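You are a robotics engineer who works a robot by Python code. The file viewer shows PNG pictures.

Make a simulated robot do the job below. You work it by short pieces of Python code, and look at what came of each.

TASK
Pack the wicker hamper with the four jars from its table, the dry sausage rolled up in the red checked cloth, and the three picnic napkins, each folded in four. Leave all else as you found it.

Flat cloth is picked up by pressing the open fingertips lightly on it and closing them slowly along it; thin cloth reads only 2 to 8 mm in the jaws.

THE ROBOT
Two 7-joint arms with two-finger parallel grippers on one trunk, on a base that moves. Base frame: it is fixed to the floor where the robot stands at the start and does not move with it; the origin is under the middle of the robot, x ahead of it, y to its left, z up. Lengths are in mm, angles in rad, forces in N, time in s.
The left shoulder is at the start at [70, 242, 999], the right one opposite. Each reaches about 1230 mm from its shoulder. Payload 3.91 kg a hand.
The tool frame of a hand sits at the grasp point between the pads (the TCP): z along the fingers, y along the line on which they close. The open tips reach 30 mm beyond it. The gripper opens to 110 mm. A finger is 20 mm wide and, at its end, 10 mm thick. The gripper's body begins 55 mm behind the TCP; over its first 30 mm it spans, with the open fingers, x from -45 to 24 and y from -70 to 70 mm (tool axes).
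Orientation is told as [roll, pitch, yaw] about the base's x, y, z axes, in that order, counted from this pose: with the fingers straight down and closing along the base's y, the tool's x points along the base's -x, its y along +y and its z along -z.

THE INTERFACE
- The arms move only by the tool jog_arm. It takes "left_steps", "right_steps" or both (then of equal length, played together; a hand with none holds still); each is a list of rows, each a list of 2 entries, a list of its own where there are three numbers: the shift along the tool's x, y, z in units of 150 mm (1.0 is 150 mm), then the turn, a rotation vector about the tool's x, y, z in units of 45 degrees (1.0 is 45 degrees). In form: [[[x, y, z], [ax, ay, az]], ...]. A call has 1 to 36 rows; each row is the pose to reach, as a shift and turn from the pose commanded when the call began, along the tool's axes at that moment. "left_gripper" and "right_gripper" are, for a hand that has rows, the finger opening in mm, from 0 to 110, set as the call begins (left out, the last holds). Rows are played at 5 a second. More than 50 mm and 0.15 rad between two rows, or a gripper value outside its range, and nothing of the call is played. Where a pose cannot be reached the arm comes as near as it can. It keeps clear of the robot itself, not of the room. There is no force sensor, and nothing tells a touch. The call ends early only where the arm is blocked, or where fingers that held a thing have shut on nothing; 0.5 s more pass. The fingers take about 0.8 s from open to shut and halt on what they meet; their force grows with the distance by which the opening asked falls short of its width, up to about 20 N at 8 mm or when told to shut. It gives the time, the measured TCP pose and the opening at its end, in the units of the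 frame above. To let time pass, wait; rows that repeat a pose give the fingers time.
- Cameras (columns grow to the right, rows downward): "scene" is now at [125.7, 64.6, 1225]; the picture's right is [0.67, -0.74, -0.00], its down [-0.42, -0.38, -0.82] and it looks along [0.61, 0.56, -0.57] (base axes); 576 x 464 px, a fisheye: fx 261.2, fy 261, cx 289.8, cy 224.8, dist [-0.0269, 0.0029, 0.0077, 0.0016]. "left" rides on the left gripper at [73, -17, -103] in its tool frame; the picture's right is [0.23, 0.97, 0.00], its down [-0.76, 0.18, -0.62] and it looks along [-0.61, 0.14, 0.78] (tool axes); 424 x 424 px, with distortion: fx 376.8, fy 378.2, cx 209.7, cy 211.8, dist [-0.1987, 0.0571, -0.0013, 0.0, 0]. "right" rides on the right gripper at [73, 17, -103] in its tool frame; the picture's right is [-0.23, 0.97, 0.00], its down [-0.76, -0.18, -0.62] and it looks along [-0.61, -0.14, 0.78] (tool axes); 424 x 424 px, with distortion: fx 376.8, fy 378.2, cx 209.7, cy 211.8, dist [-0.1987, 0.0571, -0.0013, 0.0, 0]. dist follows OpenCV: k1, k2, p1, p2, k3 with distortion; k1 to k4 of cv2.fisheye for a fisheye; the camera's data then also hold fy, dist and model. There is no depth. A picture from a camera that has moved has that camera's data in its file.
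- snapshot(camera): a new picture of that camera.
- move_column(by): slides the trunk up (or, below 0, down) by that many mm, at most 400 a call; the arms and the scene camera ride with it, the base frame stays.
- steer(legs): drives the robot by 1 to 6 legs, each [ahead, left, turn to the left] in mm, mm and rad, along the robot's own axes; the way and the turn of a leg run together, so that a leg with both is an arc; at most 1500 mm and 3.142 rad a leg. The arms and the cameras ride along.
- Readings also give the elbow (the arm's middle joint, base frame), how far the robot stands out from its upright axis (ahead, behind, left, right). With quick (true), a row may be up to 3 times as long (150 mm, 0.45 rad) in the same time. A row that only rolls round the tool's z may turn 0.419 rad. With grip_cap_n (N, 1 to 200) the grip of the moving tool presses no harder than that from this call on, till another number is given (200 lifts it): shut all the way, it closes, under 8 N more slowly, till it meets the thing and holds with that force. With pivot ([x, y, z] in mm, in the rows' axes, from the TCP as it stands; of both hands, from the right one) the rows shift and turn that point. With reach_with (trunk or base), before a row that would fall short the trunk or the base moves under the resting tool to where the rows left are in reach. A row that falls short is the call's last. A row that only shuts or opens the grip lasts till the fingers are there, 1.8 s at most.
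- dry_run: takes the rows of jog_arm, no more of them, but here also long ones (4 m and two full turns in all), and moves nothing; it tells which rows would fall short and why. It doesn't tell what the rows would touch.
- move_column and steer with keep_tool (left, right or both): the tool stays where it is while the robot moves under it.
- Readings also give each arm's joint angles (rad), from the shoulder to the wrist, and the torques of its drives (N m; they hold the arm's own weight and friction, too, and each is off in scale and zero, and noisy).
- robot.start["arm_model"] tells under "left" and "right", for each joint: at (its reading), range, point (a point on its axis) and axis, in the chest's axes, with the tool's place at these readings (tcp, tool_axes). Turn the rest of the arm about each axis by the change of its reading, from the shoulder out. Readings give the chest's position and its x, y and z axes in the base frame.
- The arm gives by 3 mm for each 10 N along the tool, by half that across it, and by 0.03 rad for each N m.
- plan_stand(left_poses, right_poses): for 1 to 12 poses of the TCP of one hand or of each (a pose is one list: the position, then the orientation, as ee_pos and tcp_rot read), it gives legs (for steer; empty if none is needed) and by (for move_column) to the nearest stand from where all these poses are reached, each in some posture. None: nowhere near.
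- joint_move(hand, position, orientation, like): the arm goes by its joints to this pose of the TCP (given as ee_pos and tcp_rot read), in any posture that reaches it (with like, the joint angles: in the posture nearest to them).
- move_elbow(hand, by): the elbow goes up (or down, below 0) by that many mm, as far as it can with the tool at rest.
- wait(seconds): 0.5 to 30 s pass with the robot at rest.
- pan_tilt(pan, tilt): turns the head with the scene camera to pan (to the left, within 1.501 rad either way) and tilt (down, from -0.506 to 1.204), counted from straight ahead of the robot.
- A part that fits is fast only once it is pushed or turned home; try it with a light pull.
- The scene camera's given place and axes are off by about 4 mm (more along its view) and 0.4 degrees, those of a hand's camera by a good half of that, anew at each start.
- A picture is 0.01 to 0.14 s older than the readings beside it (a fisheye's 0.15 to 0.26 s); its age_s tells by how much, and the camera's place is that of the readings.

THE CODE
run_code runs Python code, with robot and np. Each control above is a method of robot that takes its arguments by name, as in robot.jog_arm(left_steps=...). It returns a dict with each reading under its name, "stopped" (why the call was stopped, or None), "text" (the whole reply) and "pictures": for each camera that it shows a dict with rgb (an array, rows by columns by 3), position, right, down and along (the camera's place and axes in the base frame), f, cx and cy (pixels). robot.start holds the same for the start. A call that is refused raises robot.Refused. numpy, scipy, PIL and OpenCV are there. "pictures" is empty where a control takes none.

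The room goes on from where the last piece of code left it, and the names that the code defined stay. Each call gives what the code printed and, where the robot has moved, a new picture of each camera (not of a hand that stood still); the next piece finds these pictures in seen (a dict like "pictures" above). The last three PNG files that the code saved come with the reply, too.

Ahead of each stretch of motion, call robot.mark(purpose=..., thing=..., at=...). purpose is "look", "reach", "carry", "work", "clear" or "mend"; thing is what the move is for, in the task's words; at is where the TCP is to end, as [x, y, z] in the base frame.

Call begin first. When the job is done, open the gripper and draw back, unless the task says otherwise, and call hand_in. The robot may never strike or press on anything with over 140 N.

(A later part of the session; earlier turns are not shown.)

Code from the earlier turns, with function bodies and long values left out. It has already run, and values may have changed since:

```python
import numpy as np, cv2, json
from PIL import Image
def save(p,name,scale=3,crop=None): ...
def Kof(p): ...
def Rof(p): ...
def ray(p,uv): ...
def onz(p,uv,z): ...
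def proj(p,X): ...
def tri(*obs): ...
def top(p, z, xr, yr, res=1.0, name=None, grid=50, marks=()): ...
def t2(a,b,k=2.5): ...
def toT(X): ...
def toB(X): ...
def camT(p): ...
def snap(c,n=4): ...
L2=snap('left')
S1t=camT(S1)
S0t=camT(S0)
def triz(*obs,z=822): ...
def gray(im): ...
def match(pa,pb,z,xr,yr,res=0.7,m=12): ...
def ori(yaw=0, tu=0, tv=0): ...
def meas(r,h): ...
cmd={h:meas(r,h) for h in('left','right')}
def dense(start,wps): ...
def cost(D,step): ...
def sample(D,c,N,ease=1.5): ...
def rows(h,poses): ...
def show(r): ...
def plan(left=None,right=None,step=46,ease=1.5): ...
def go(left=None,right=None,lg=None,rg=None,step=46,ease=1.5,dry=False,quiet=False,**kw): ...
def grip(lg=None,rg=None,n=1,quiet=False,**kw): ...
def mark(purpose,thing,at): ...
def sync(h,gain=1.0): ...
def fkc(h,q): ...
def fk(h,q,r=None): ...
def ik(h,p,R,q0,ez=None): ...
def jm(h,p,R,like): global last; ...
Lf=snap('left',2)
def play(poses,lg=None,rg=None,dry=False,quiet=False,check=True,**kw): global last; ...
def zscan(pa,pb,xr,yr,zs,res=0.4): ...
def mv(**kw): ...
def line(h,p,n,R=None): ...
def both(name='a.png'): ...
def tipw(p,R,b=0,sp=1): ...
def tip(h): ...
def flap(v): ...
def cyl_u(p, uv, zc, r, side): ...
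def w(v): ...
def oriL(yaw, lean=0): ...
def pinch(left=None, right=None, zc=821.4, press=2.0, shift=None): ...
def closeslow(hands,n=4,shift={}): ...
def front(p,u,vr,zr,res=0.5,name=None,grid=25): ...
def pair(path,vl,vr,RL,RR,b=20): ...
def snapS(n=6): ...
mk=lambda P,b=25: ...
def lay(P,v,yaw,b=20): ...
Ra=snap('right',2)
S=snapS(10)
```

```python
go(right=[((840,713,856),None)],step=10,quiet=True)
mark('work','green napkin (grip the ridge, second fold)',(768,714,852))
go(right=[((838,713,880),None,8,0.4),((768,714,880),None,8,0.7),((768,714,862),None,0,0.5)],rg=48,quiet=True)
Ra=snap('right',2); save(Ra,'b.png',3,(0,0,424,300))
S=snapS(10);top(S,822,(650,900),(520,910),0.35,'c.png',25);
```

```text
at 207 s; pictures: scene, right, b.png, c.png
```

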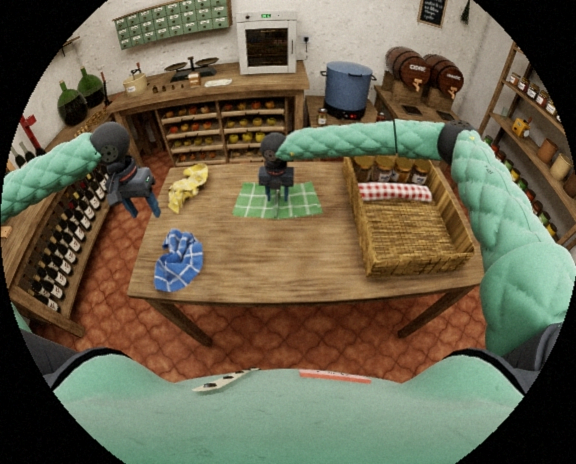

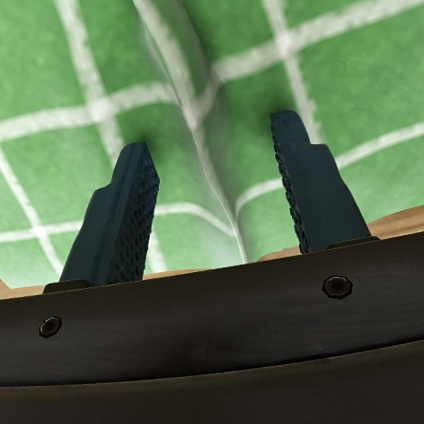

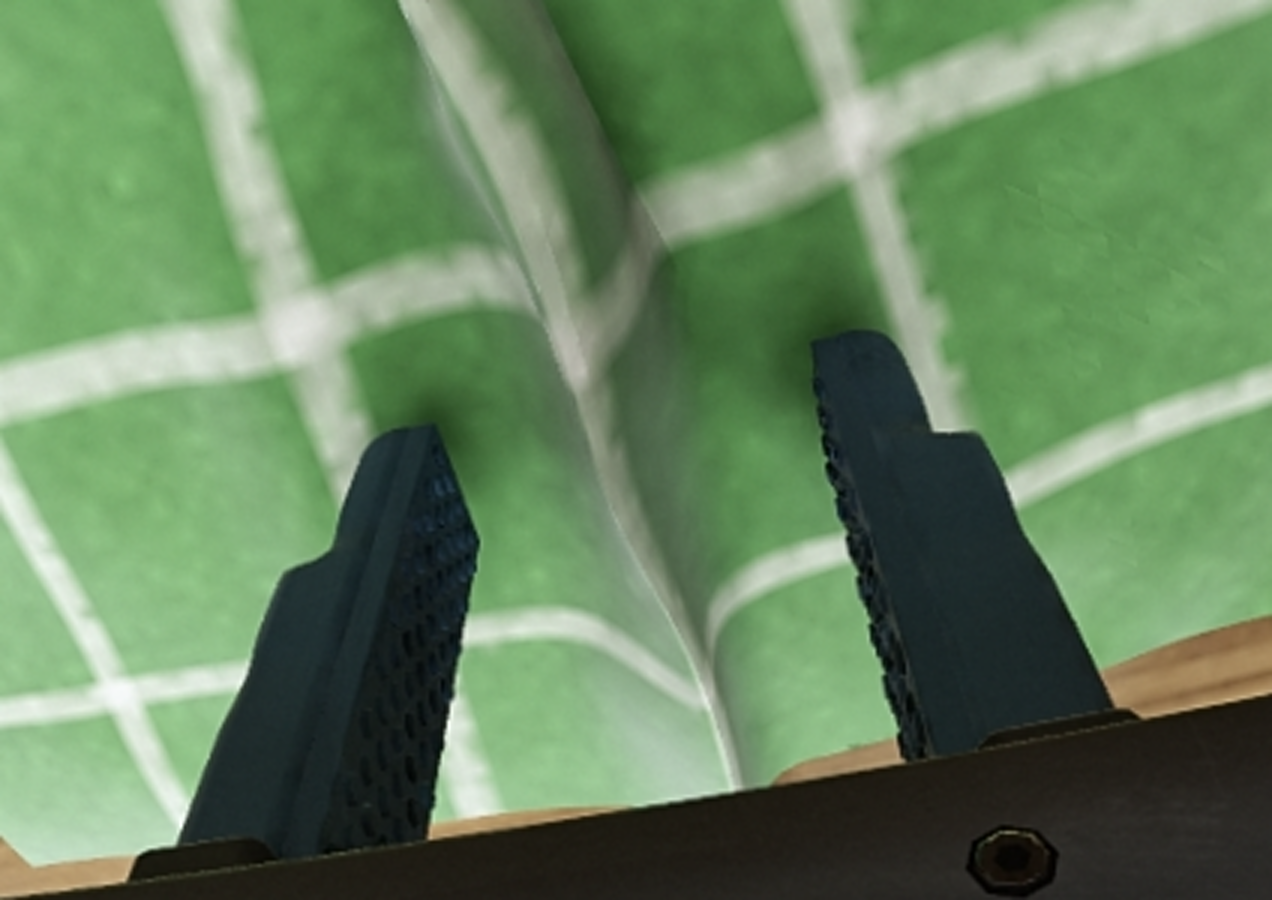

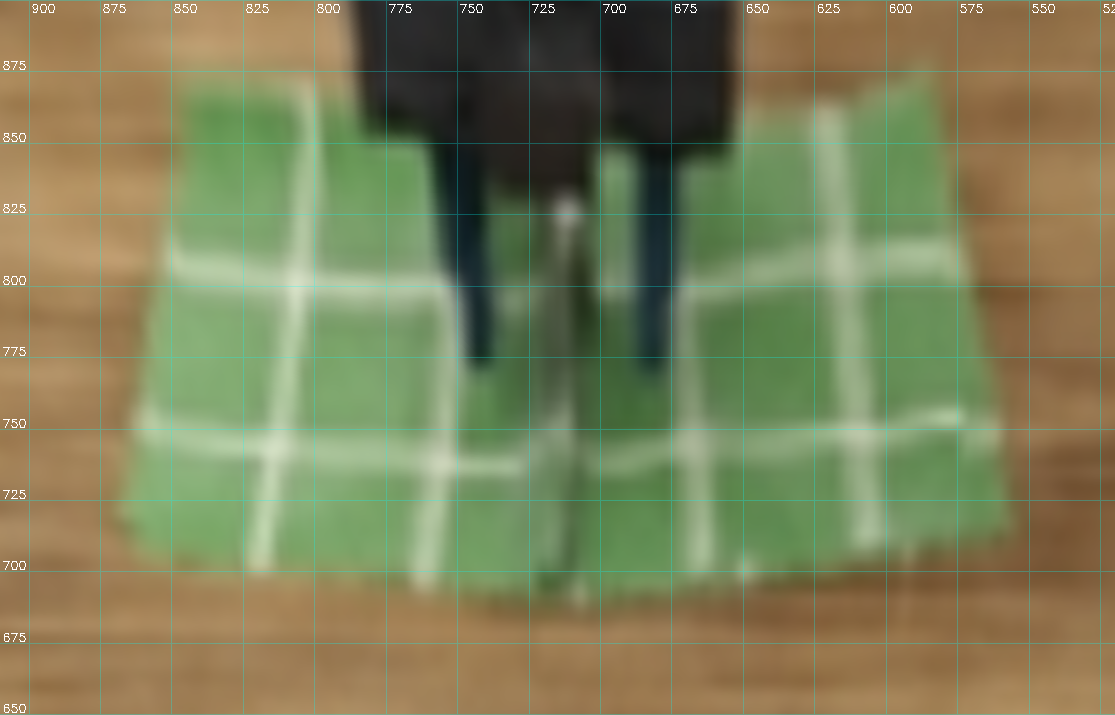

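```python
go(right=[((776,715,853),None)],step=10,quiet=True)
r=closeslow(['right'],n=3)
go(right=[((776,715,910),None)],step=20)
Ra=snap('right',2); save(Ra,'b.png',3,(0,0,424,300))
S=snapS(10);save(S,'c.png',9,(220,165,340,245))
```

```text
left pos [ 519.1 1030.1 1080. ] err [-0.9  0.1  0. ] rerr [-0.003  0.002 -0.001] w 59.8 q [1.61, 1.35, -1.67, 2.4, 1.53, -1.52, 1.05] elb [ 227. 1440. 1300.]
right pos [776.1 715.3 853. ] err [0.1 0.3 0. ] rerr [-0.005  0.004  0.001] w 2.5 q [1.44, 0.36, -1.86, 1.57, -1.71, 1.24, 1.3] elb [ 583.  278. 1217.]
stopped None clock 212.4
left pos [ 519.2 1030.1 1080. ] err [-0.8  0.1  0. ] rerr [-0.004  0.002  0.001] w 59.8 q [1.61, 1.35, -1.67, 2.4, 1.53, -1.52, 1.05] elb [ 227. 1440. 1300.]
right pos [776.  714.9 909.7] err [-0.  -0.1 -0.3] rerr [-0.005  0.004  0.002] w 2.5 q [1.49, 0.38, -1.82, 1.62, -1.67, 1.3, 1.31] elb [ 584.  268. 1246.]
stopped None clock 213.9
at 214 s; pictures: scene, right, b.png, c.png
```

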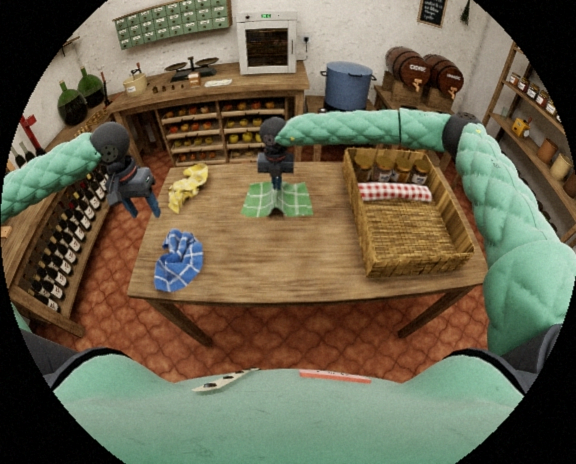

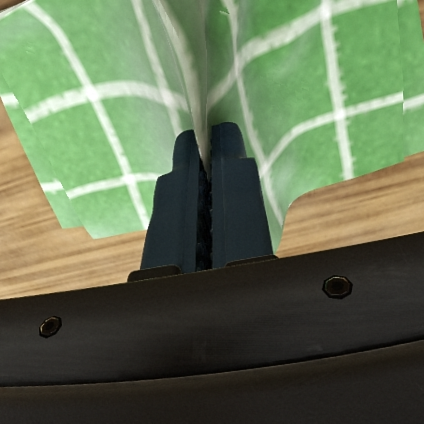

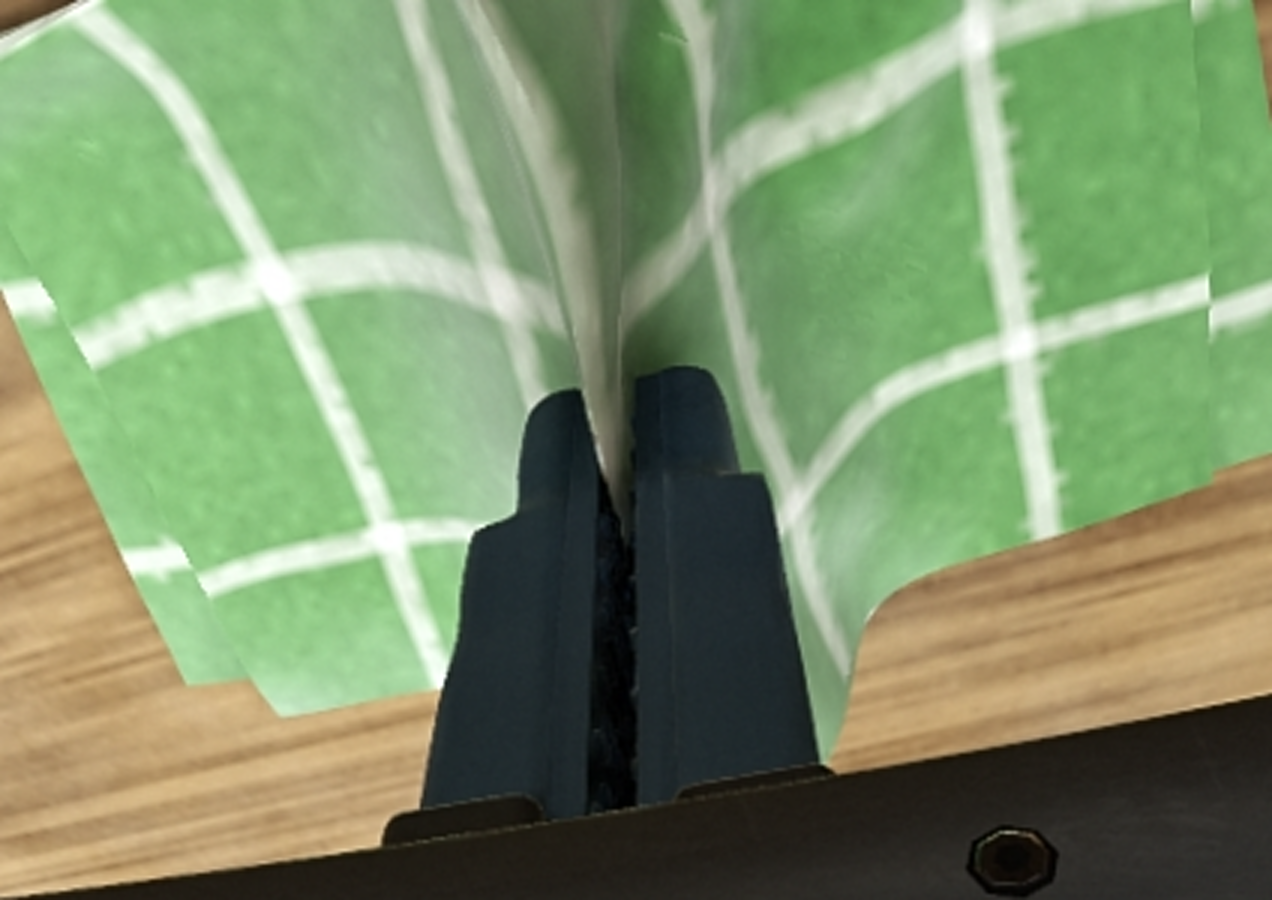

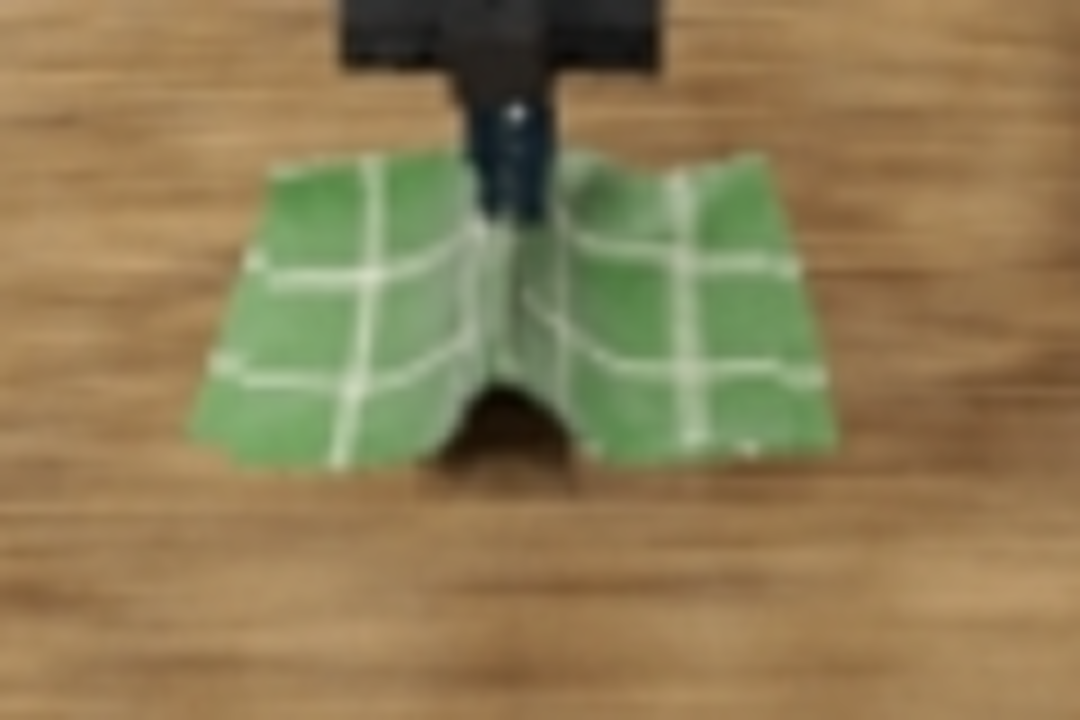

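```python
mark('carry','green napkin into the hamper',(568,280,862))
go(right=[((776,715,1060),ori(-182),50,0.6),((700,600,1135),ori(-180),60,0.7),((570,410,1135),ori(-180),0,0.7)],step=44)
Ra=snap('right',2); save(Ra,'b.png',3,(0,0,424,300))
S=snapS(10);save(S,'c.png',6,(310,130,490,290))
```

```text
left pos [ 519.3 1029.4 1080. ] err [-0.7 -0.6  0. ] rerr [-0.004  0.003  0.001] w 59.8 q [1.61, 1.35, -1.67, 2.39, 1.53, -1.52, 1.04] elb [ 226. 1440. 1300.]
right pos [ 569.7  410.4 1135.5] err [-0.3  0.4  0.5] rerr [-0.002 -0.     0.002] w 2.5 q [1.77, 1.12, -1.73, 2.31, -1.49, 1.53, 1.18] elb [ 334.  -36. 1346.]
stopped None clock 218.5
at 220 s; pictures: scene, right, b.png, c.png
```

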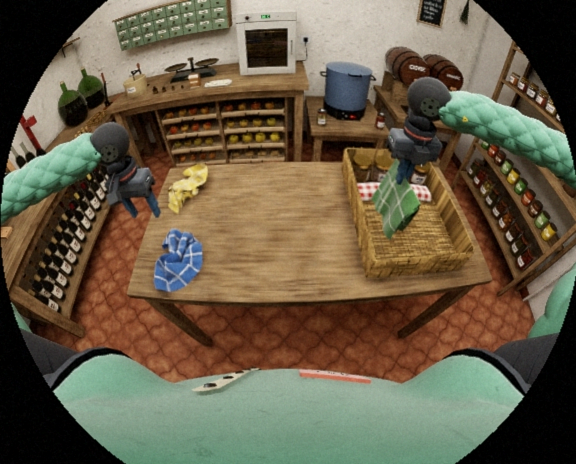

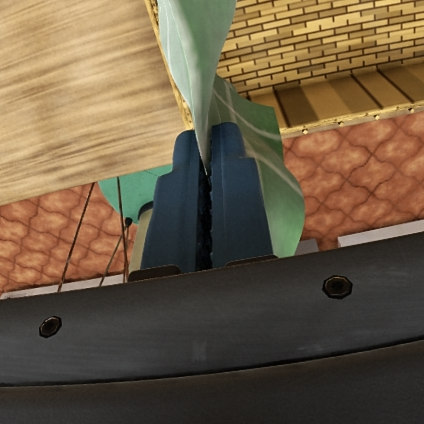

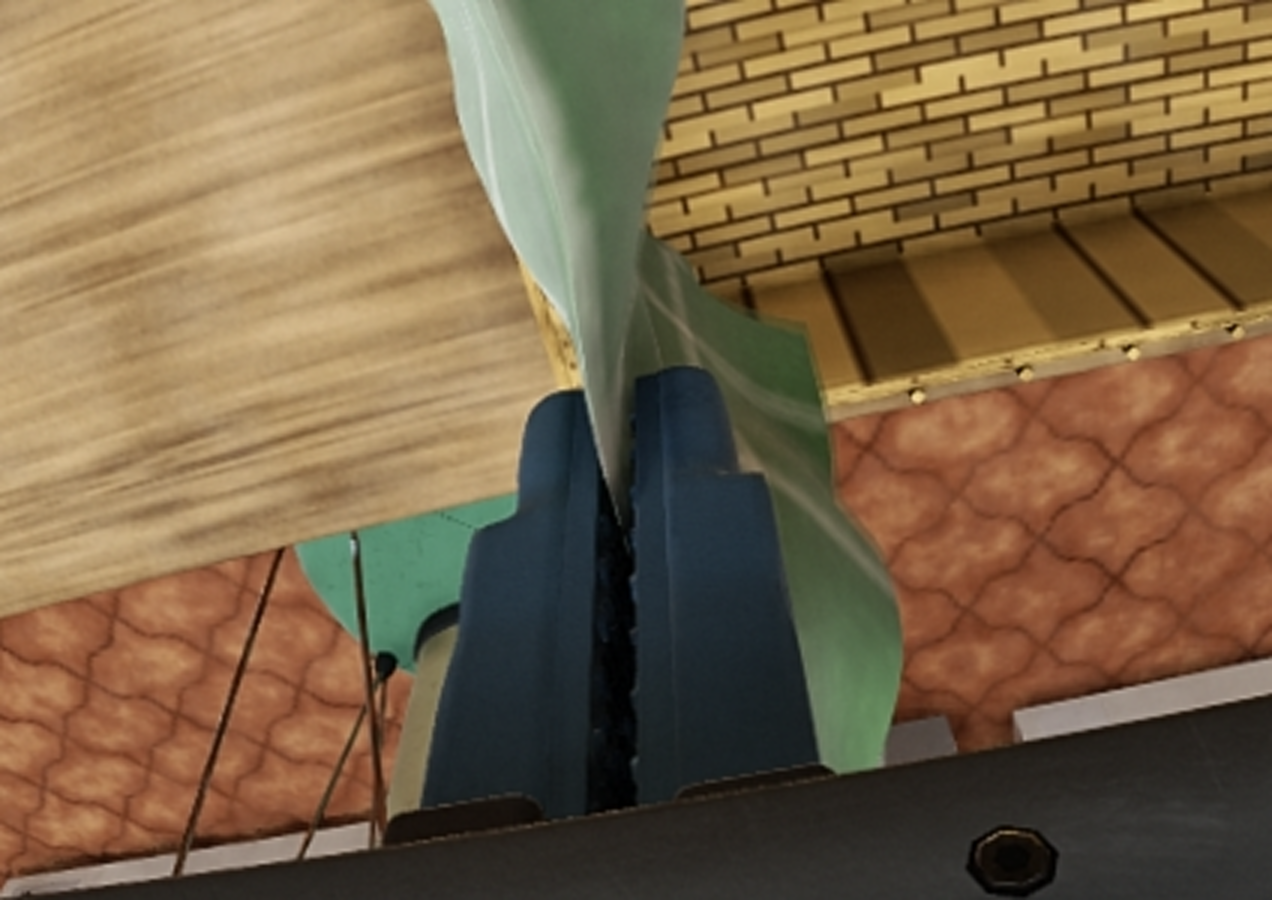

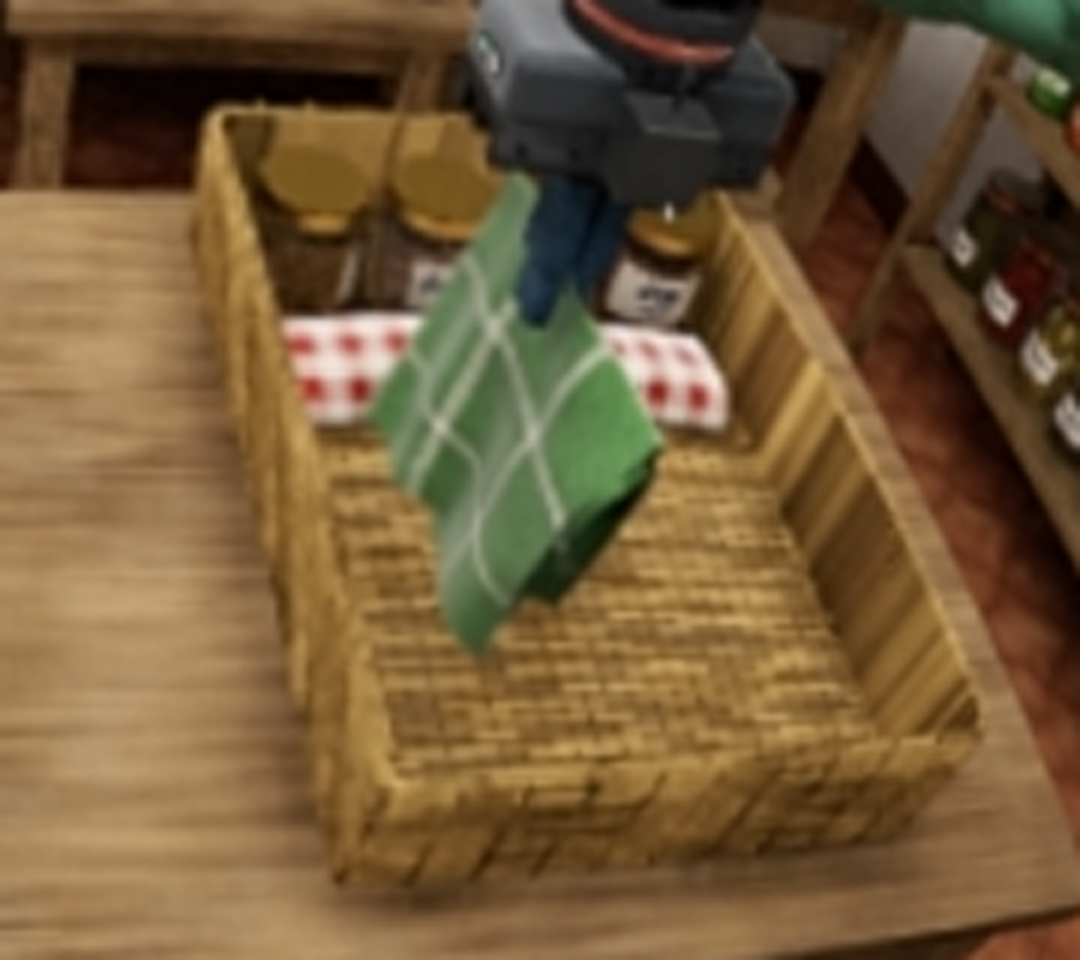

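```python
def side(p,v,ur,zr,res=0.5,name=None,grid=25):
    zs=np.arange(zr[1],zr[0],-res); us=np.arange(ur[1],ur[0],-res)
    UU,ZZ=np.meshgrid(us,zs)
    uv=proj(p,np.c_[UU.ravel(),np.full(UU.size,v),ZZ.ravel()]).astype(np.float32)
    im=cv2.remap(p['rgb'],uv[:,0].reshape(UU.shape),uv[:,1].reshape(UU.shape),cv2.INTER_CUBIC)
    im=(255*(im/255.)**0.75).astype(np.uint8); ov=im.copy()
    for z in range(int(np.ceil(zr[0]/grid))*grid,int(zr[1])+1,grid):
        r=int(round((zr[1]-z)/res)); cv2.line(ov,(0,r),(im.shape[1],r),(0,255,255),1)
        for q in(im,ov): cv2.putText(q,str(z),(2,r-2),0,0.4,(255,255,255),1)
    for y in range(int(np.ceil(ur[0]/grid))*grid,int(ur[1])+1,grid):
        c=int(round((ur[1]-y)/res)); cv2.line(ov,(c,0),(c,im.shape[0]),(0,255,255),1)
        for q in(im,ov): cv2.putText(q,str(y),(c+2,12),0,0.4,(255,255,255),1)
    im=cv2.addWeighted(im,0.8,ov,0.2,0)
    if name: Image.fromarray(im).save(name)
    return im
side(S,410,(430,720),(880,1180),0.4,'a.png');
```

```text
at 220 s; pictures: a.png
```

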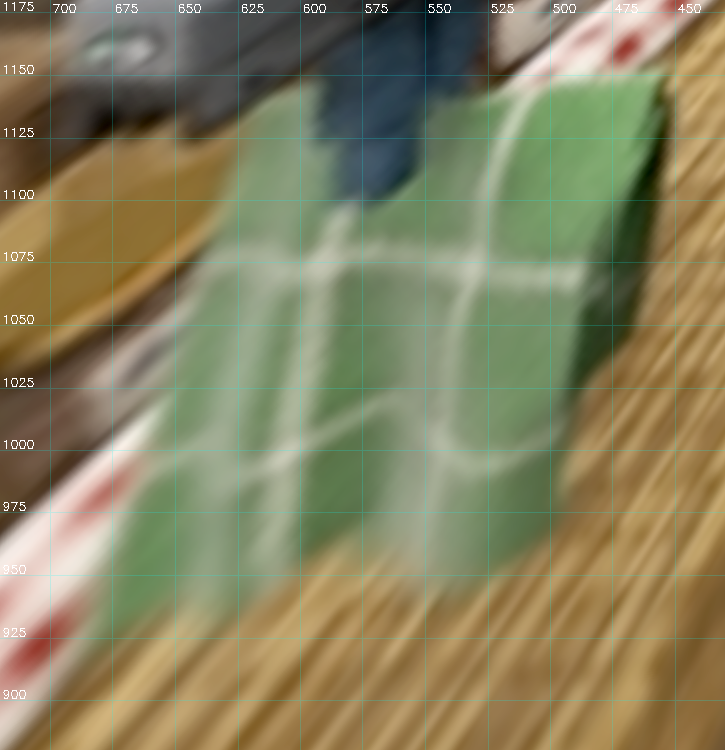

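```python
P=[(414,990,0),(392,955,6),(305,870,28),(277,843,38)]
def layv(P,u,yaw,b=20): return [tipw((u,p[0],p[1]),ori(yaw,0,p[2]),b if i<len(P)-1 else 0,1.5 if i==0 else 1) for i,p in enumerate(P)]
go(right=layv(P,576,-180),step=22)
Ra=snap('right',2); save(Ra,'b.png',3,(0,0,424,300))
S=snapS(10);top(S,830,(440,820),(80,470),0.4,'c.png',25);
```

```text
left pos [ 519.  1028.3 1080.5] err [-1.  -1.7  0.5] rerr [-0.002  0.002 -0.001] w 59.8 q [1.61, 1.35, -1.67, 2.39, 1.53, -1.52, 1.04] elb [ 227. 1440. 1300.]
right pos [575.1 257.3 867.2] err [-0.9 -1.2  0.6] rerr [-0.002 -0.005 -0.004] w 2.5 q [1.28, 1.4, -1.81, 1.96, -1.11, 0.82, 0.2] elb [ 189.  -92. 1253.]
stopped None clock 224.1
at 224 s; pictures: scene, right, b.png, c.png
```

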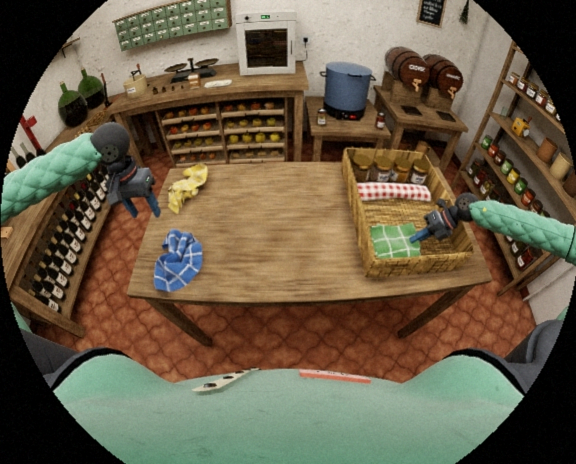

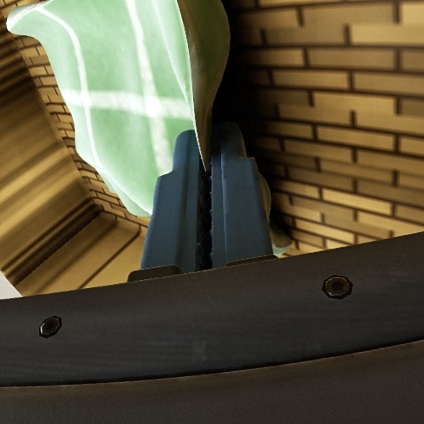

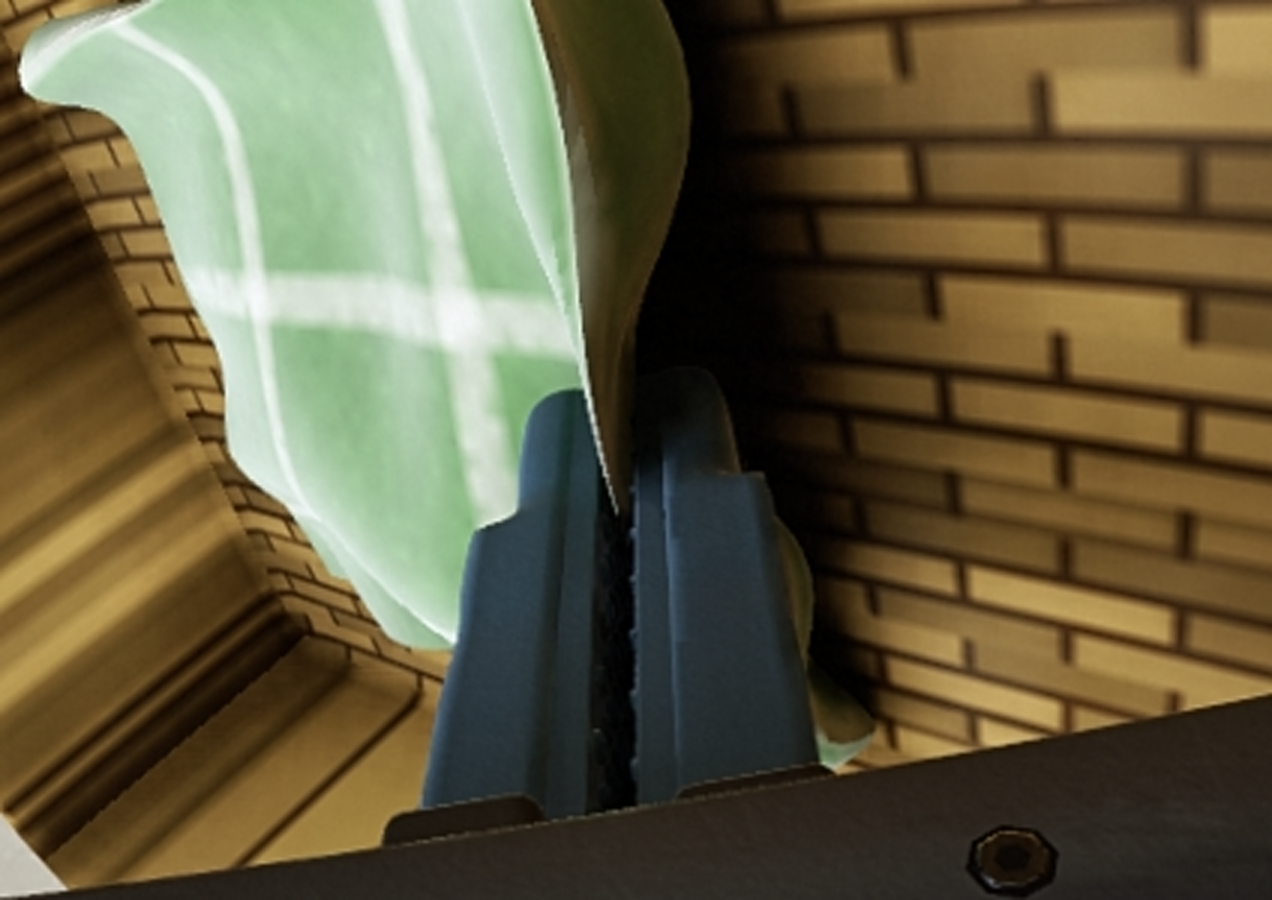

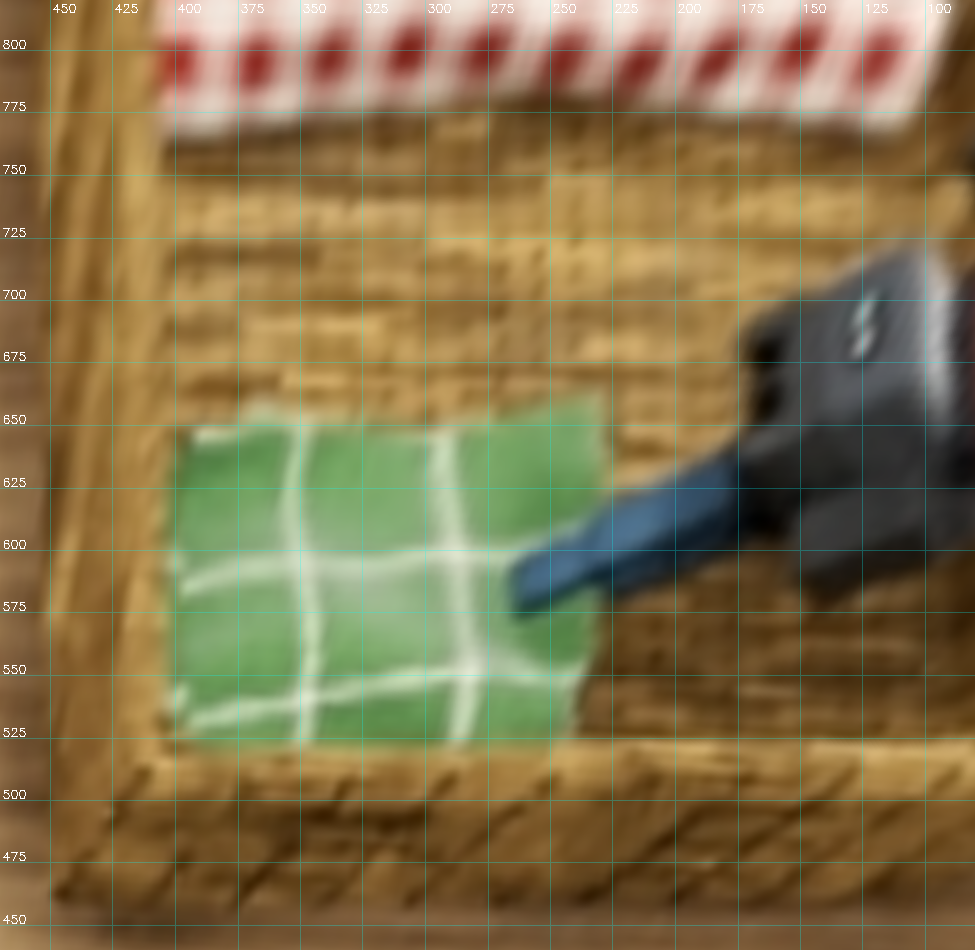

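```python
mark('clear','green napkin in the hamper',(576,230,930))
play({'right':[cmd['right']]*2},rg=16,quiet=True)
go(right=[tipw((576,252,872),ori(-180,0,38),10,0.5),tipw((576,250,930),ori(-180,0,25),30),((600,330,1090),ori(-150))],quiet=True)
Ra=snap('right',3); top(Ra,830,(450,700),(200,470),0.3,'b.png',25)
S=snapS(10);top(S,830,(440,820),(80,470),0.4,'c.png',25);
La=snap('left',6); save(La,'a.png',5,(80,0,320,170))
```

```text
at 229 s; pictures: scene, right, b.png, c.png, a.png
```

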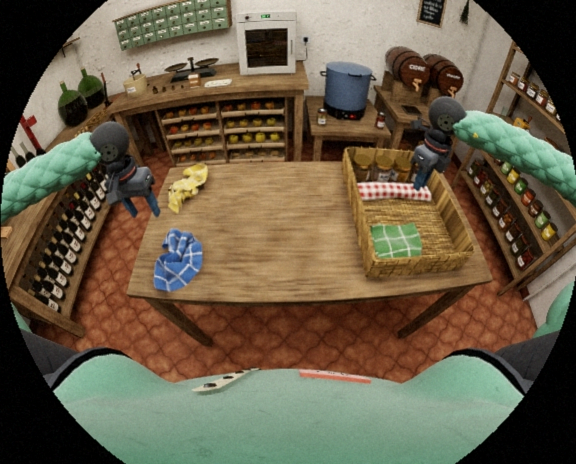

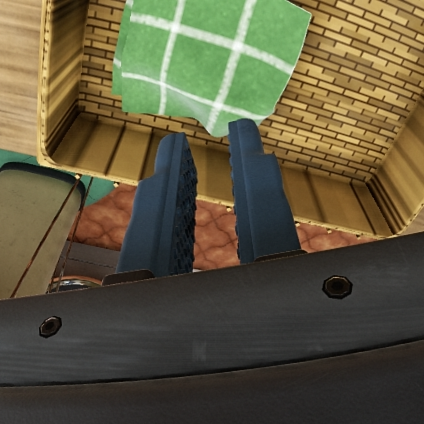

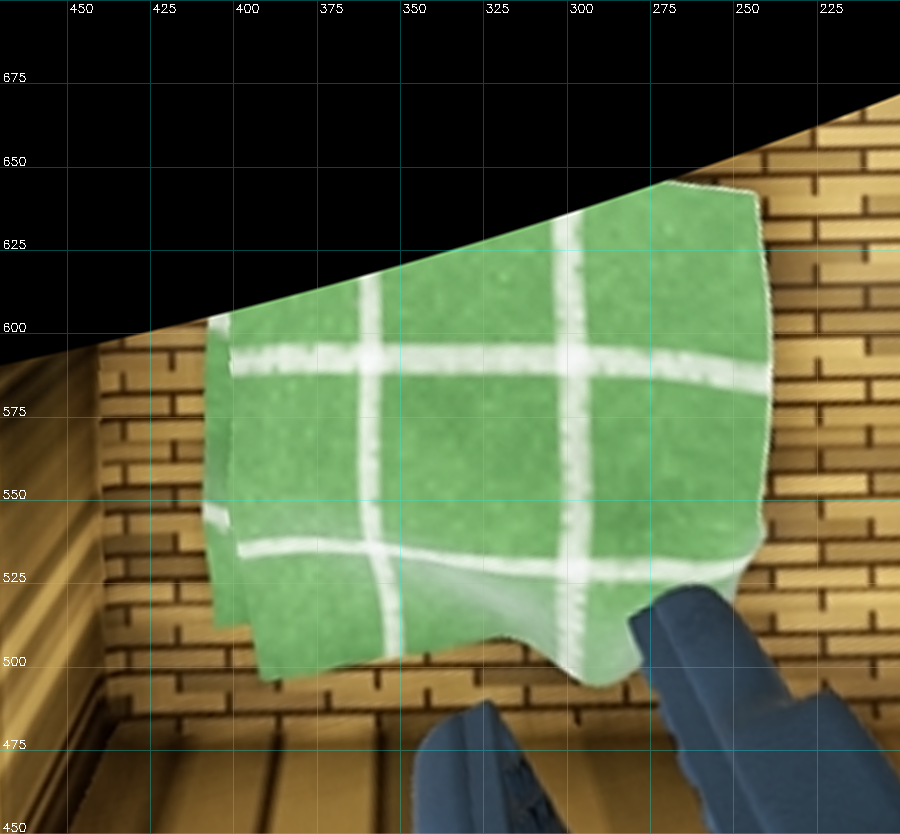

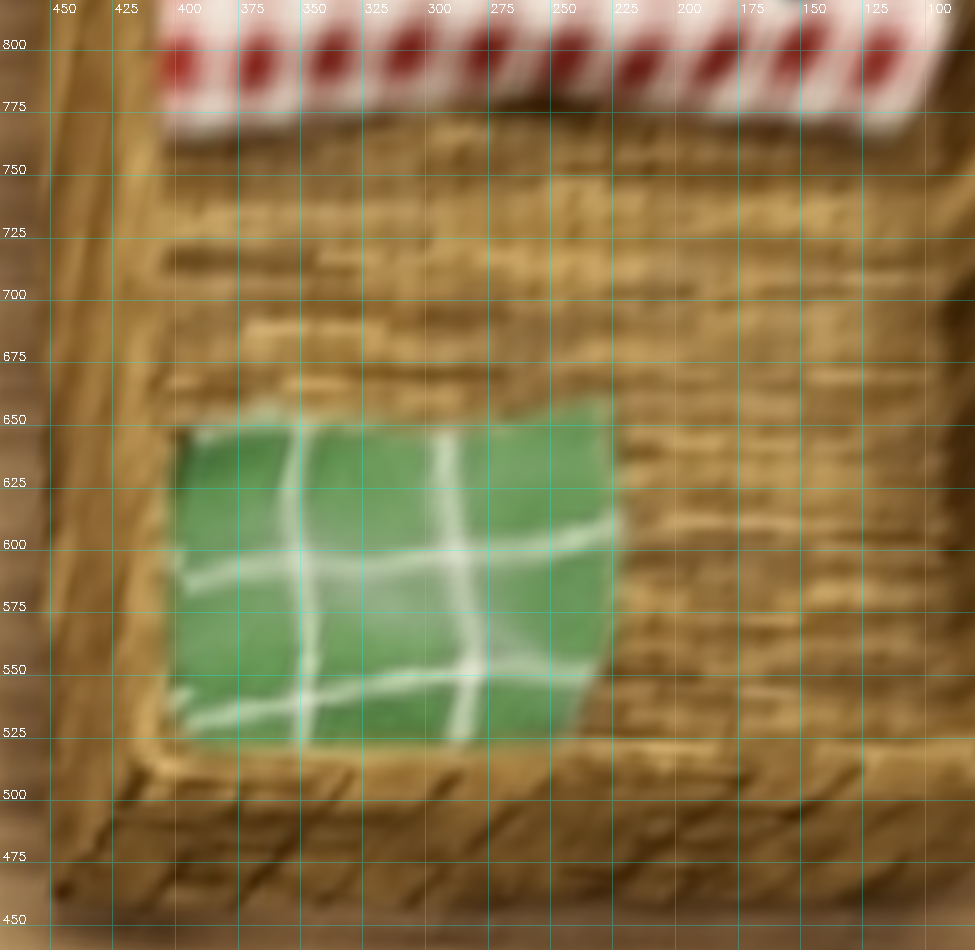

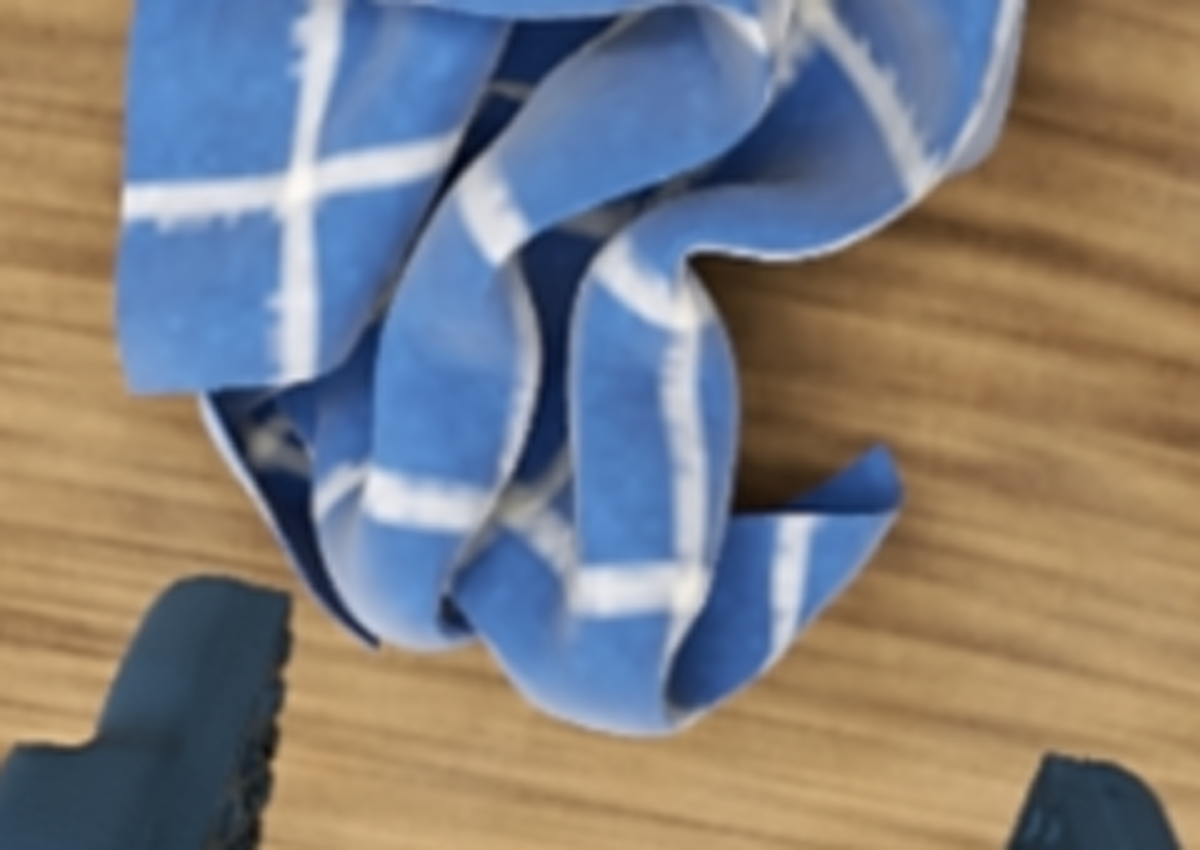

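```python
S=snapS(16)
a=top(S,825,(400,690),(910,1160),0.35,None,25);b=top(La,825,(400,690),(910,1160),0.35,None,25)
Image.fromarray(np.hstack([a,b])).save('a.png')
a=top(L2,825,(400,690),(910,1160),0.35,None,25);b=top(S1t,825,(400,690),(910,1160),0.35,None,25)
Image.fromarray(np.hstack([a,b])).save('b.png')
a=cv2.resize(S0t['rgb'][160:205,100:160],None,fx=12,fy=12,interpolation=cv2.INTER_CUBIC);b=cv2.resize(Lf['rgb'][0:135,324:424],None,fx=4,fy=4,interpolation=cv2.INTER_CUBIC)
Image.fromarray(np.hstack([a,b])).save('c.png')
```

```text
at 229 s; pictures: a.png, b.png, c.png
```

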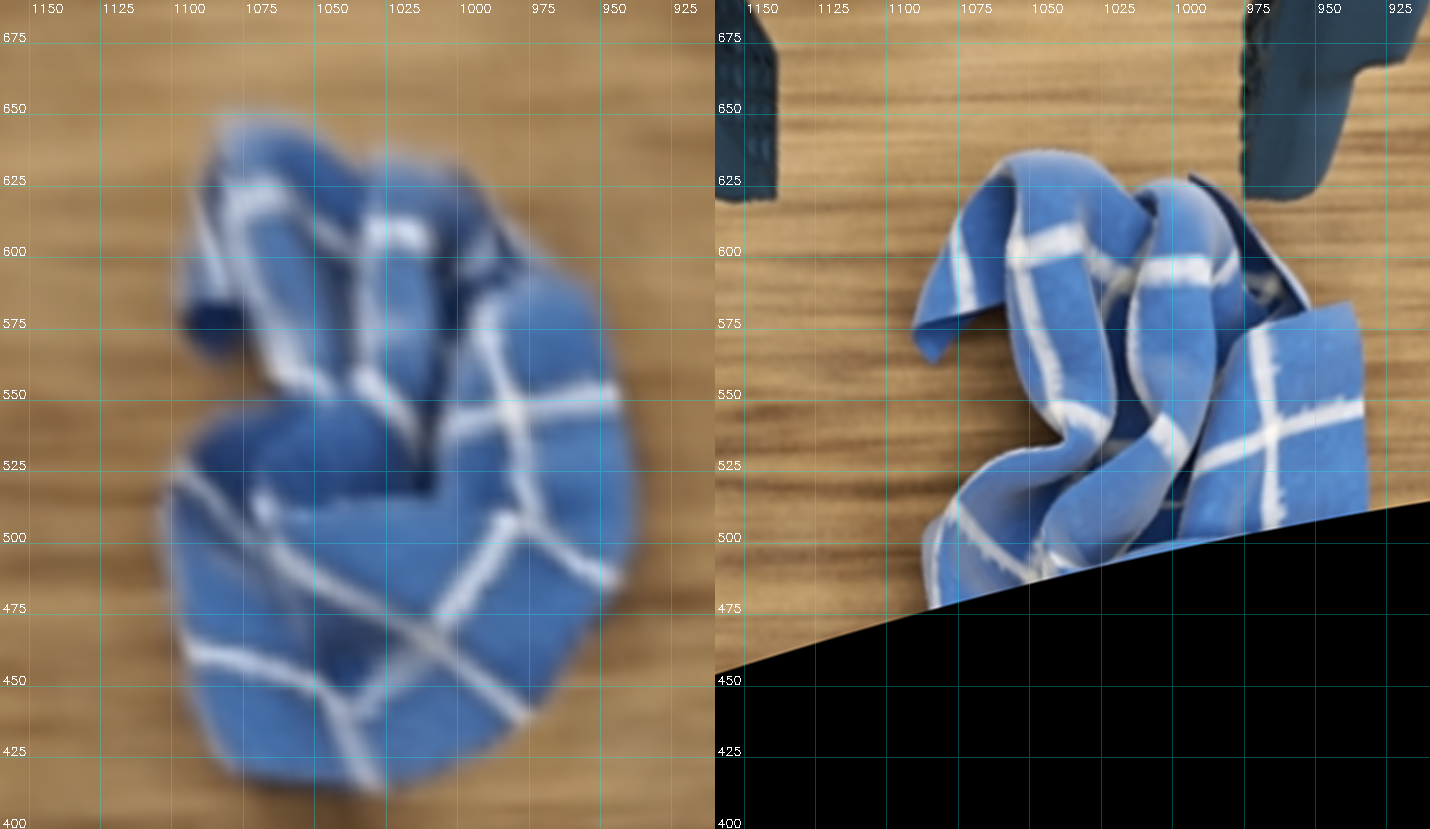

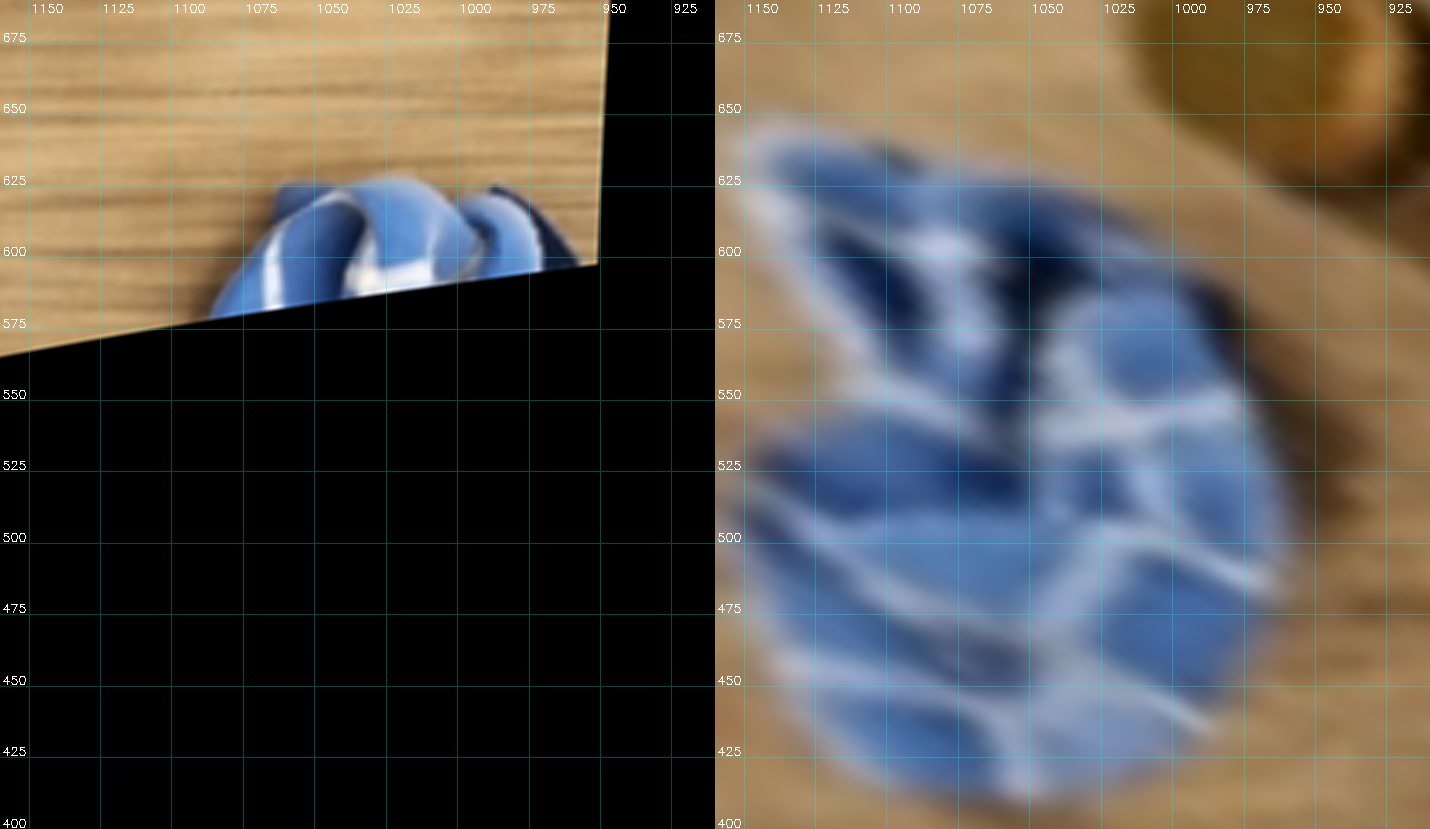

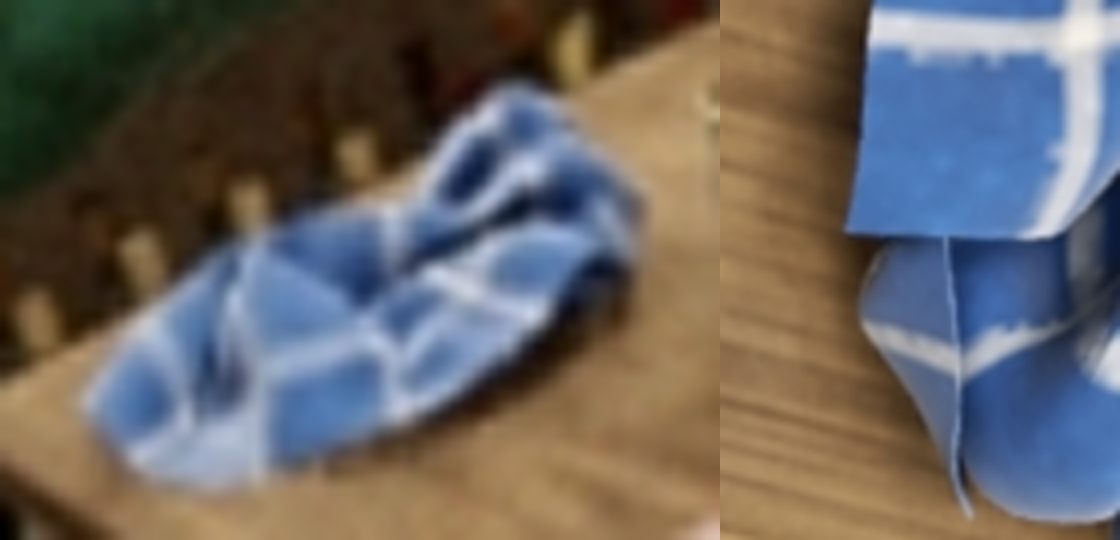

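```python
print(tri((La,proj(La,(584,937,825))),(Lf,(356,58))))
mark('reach','blue napkin (two corners)',(470,1100,1000))
go(left=[((470,1085,1000),ori(-85))],right=[((600,560,1090),ori(-120),60),((540,830,990),ori(-90,0,25))],lg=60,rg=34)
La,Ra=snap('left',4),snap('right',4)
save(La,'a.png',4,(40,0,400,270)); save(Ra,'b.png',3,(0,0,424,300))
```

```text
(array([575.3, 942.4, 849.9]), [0.8, 0.8])
left pos [ 469.9 1085.   999.5] err [-0.1  0.  -0.5] rerr [-0.005 -0.002  0.003] w 59.8 q [1.5, 1.51, -1.76, 2.43, 1.36, -1.4, -0.54] elb [ 143. 1458. 1285.]
right pos [540.1 830.5 989. ] err [ 0.1  0.5 -1. ] rerr [-0.    -0.005  0.002] w 33.6 q [1.41, 0.42, -1.68, 2.13, -1.88, 1.07, 0.18] elb [ 573.  249. 1210.]
stopped None clock 232.3
at 232 s; pictures: scene, right, left, a.png, b.png
```

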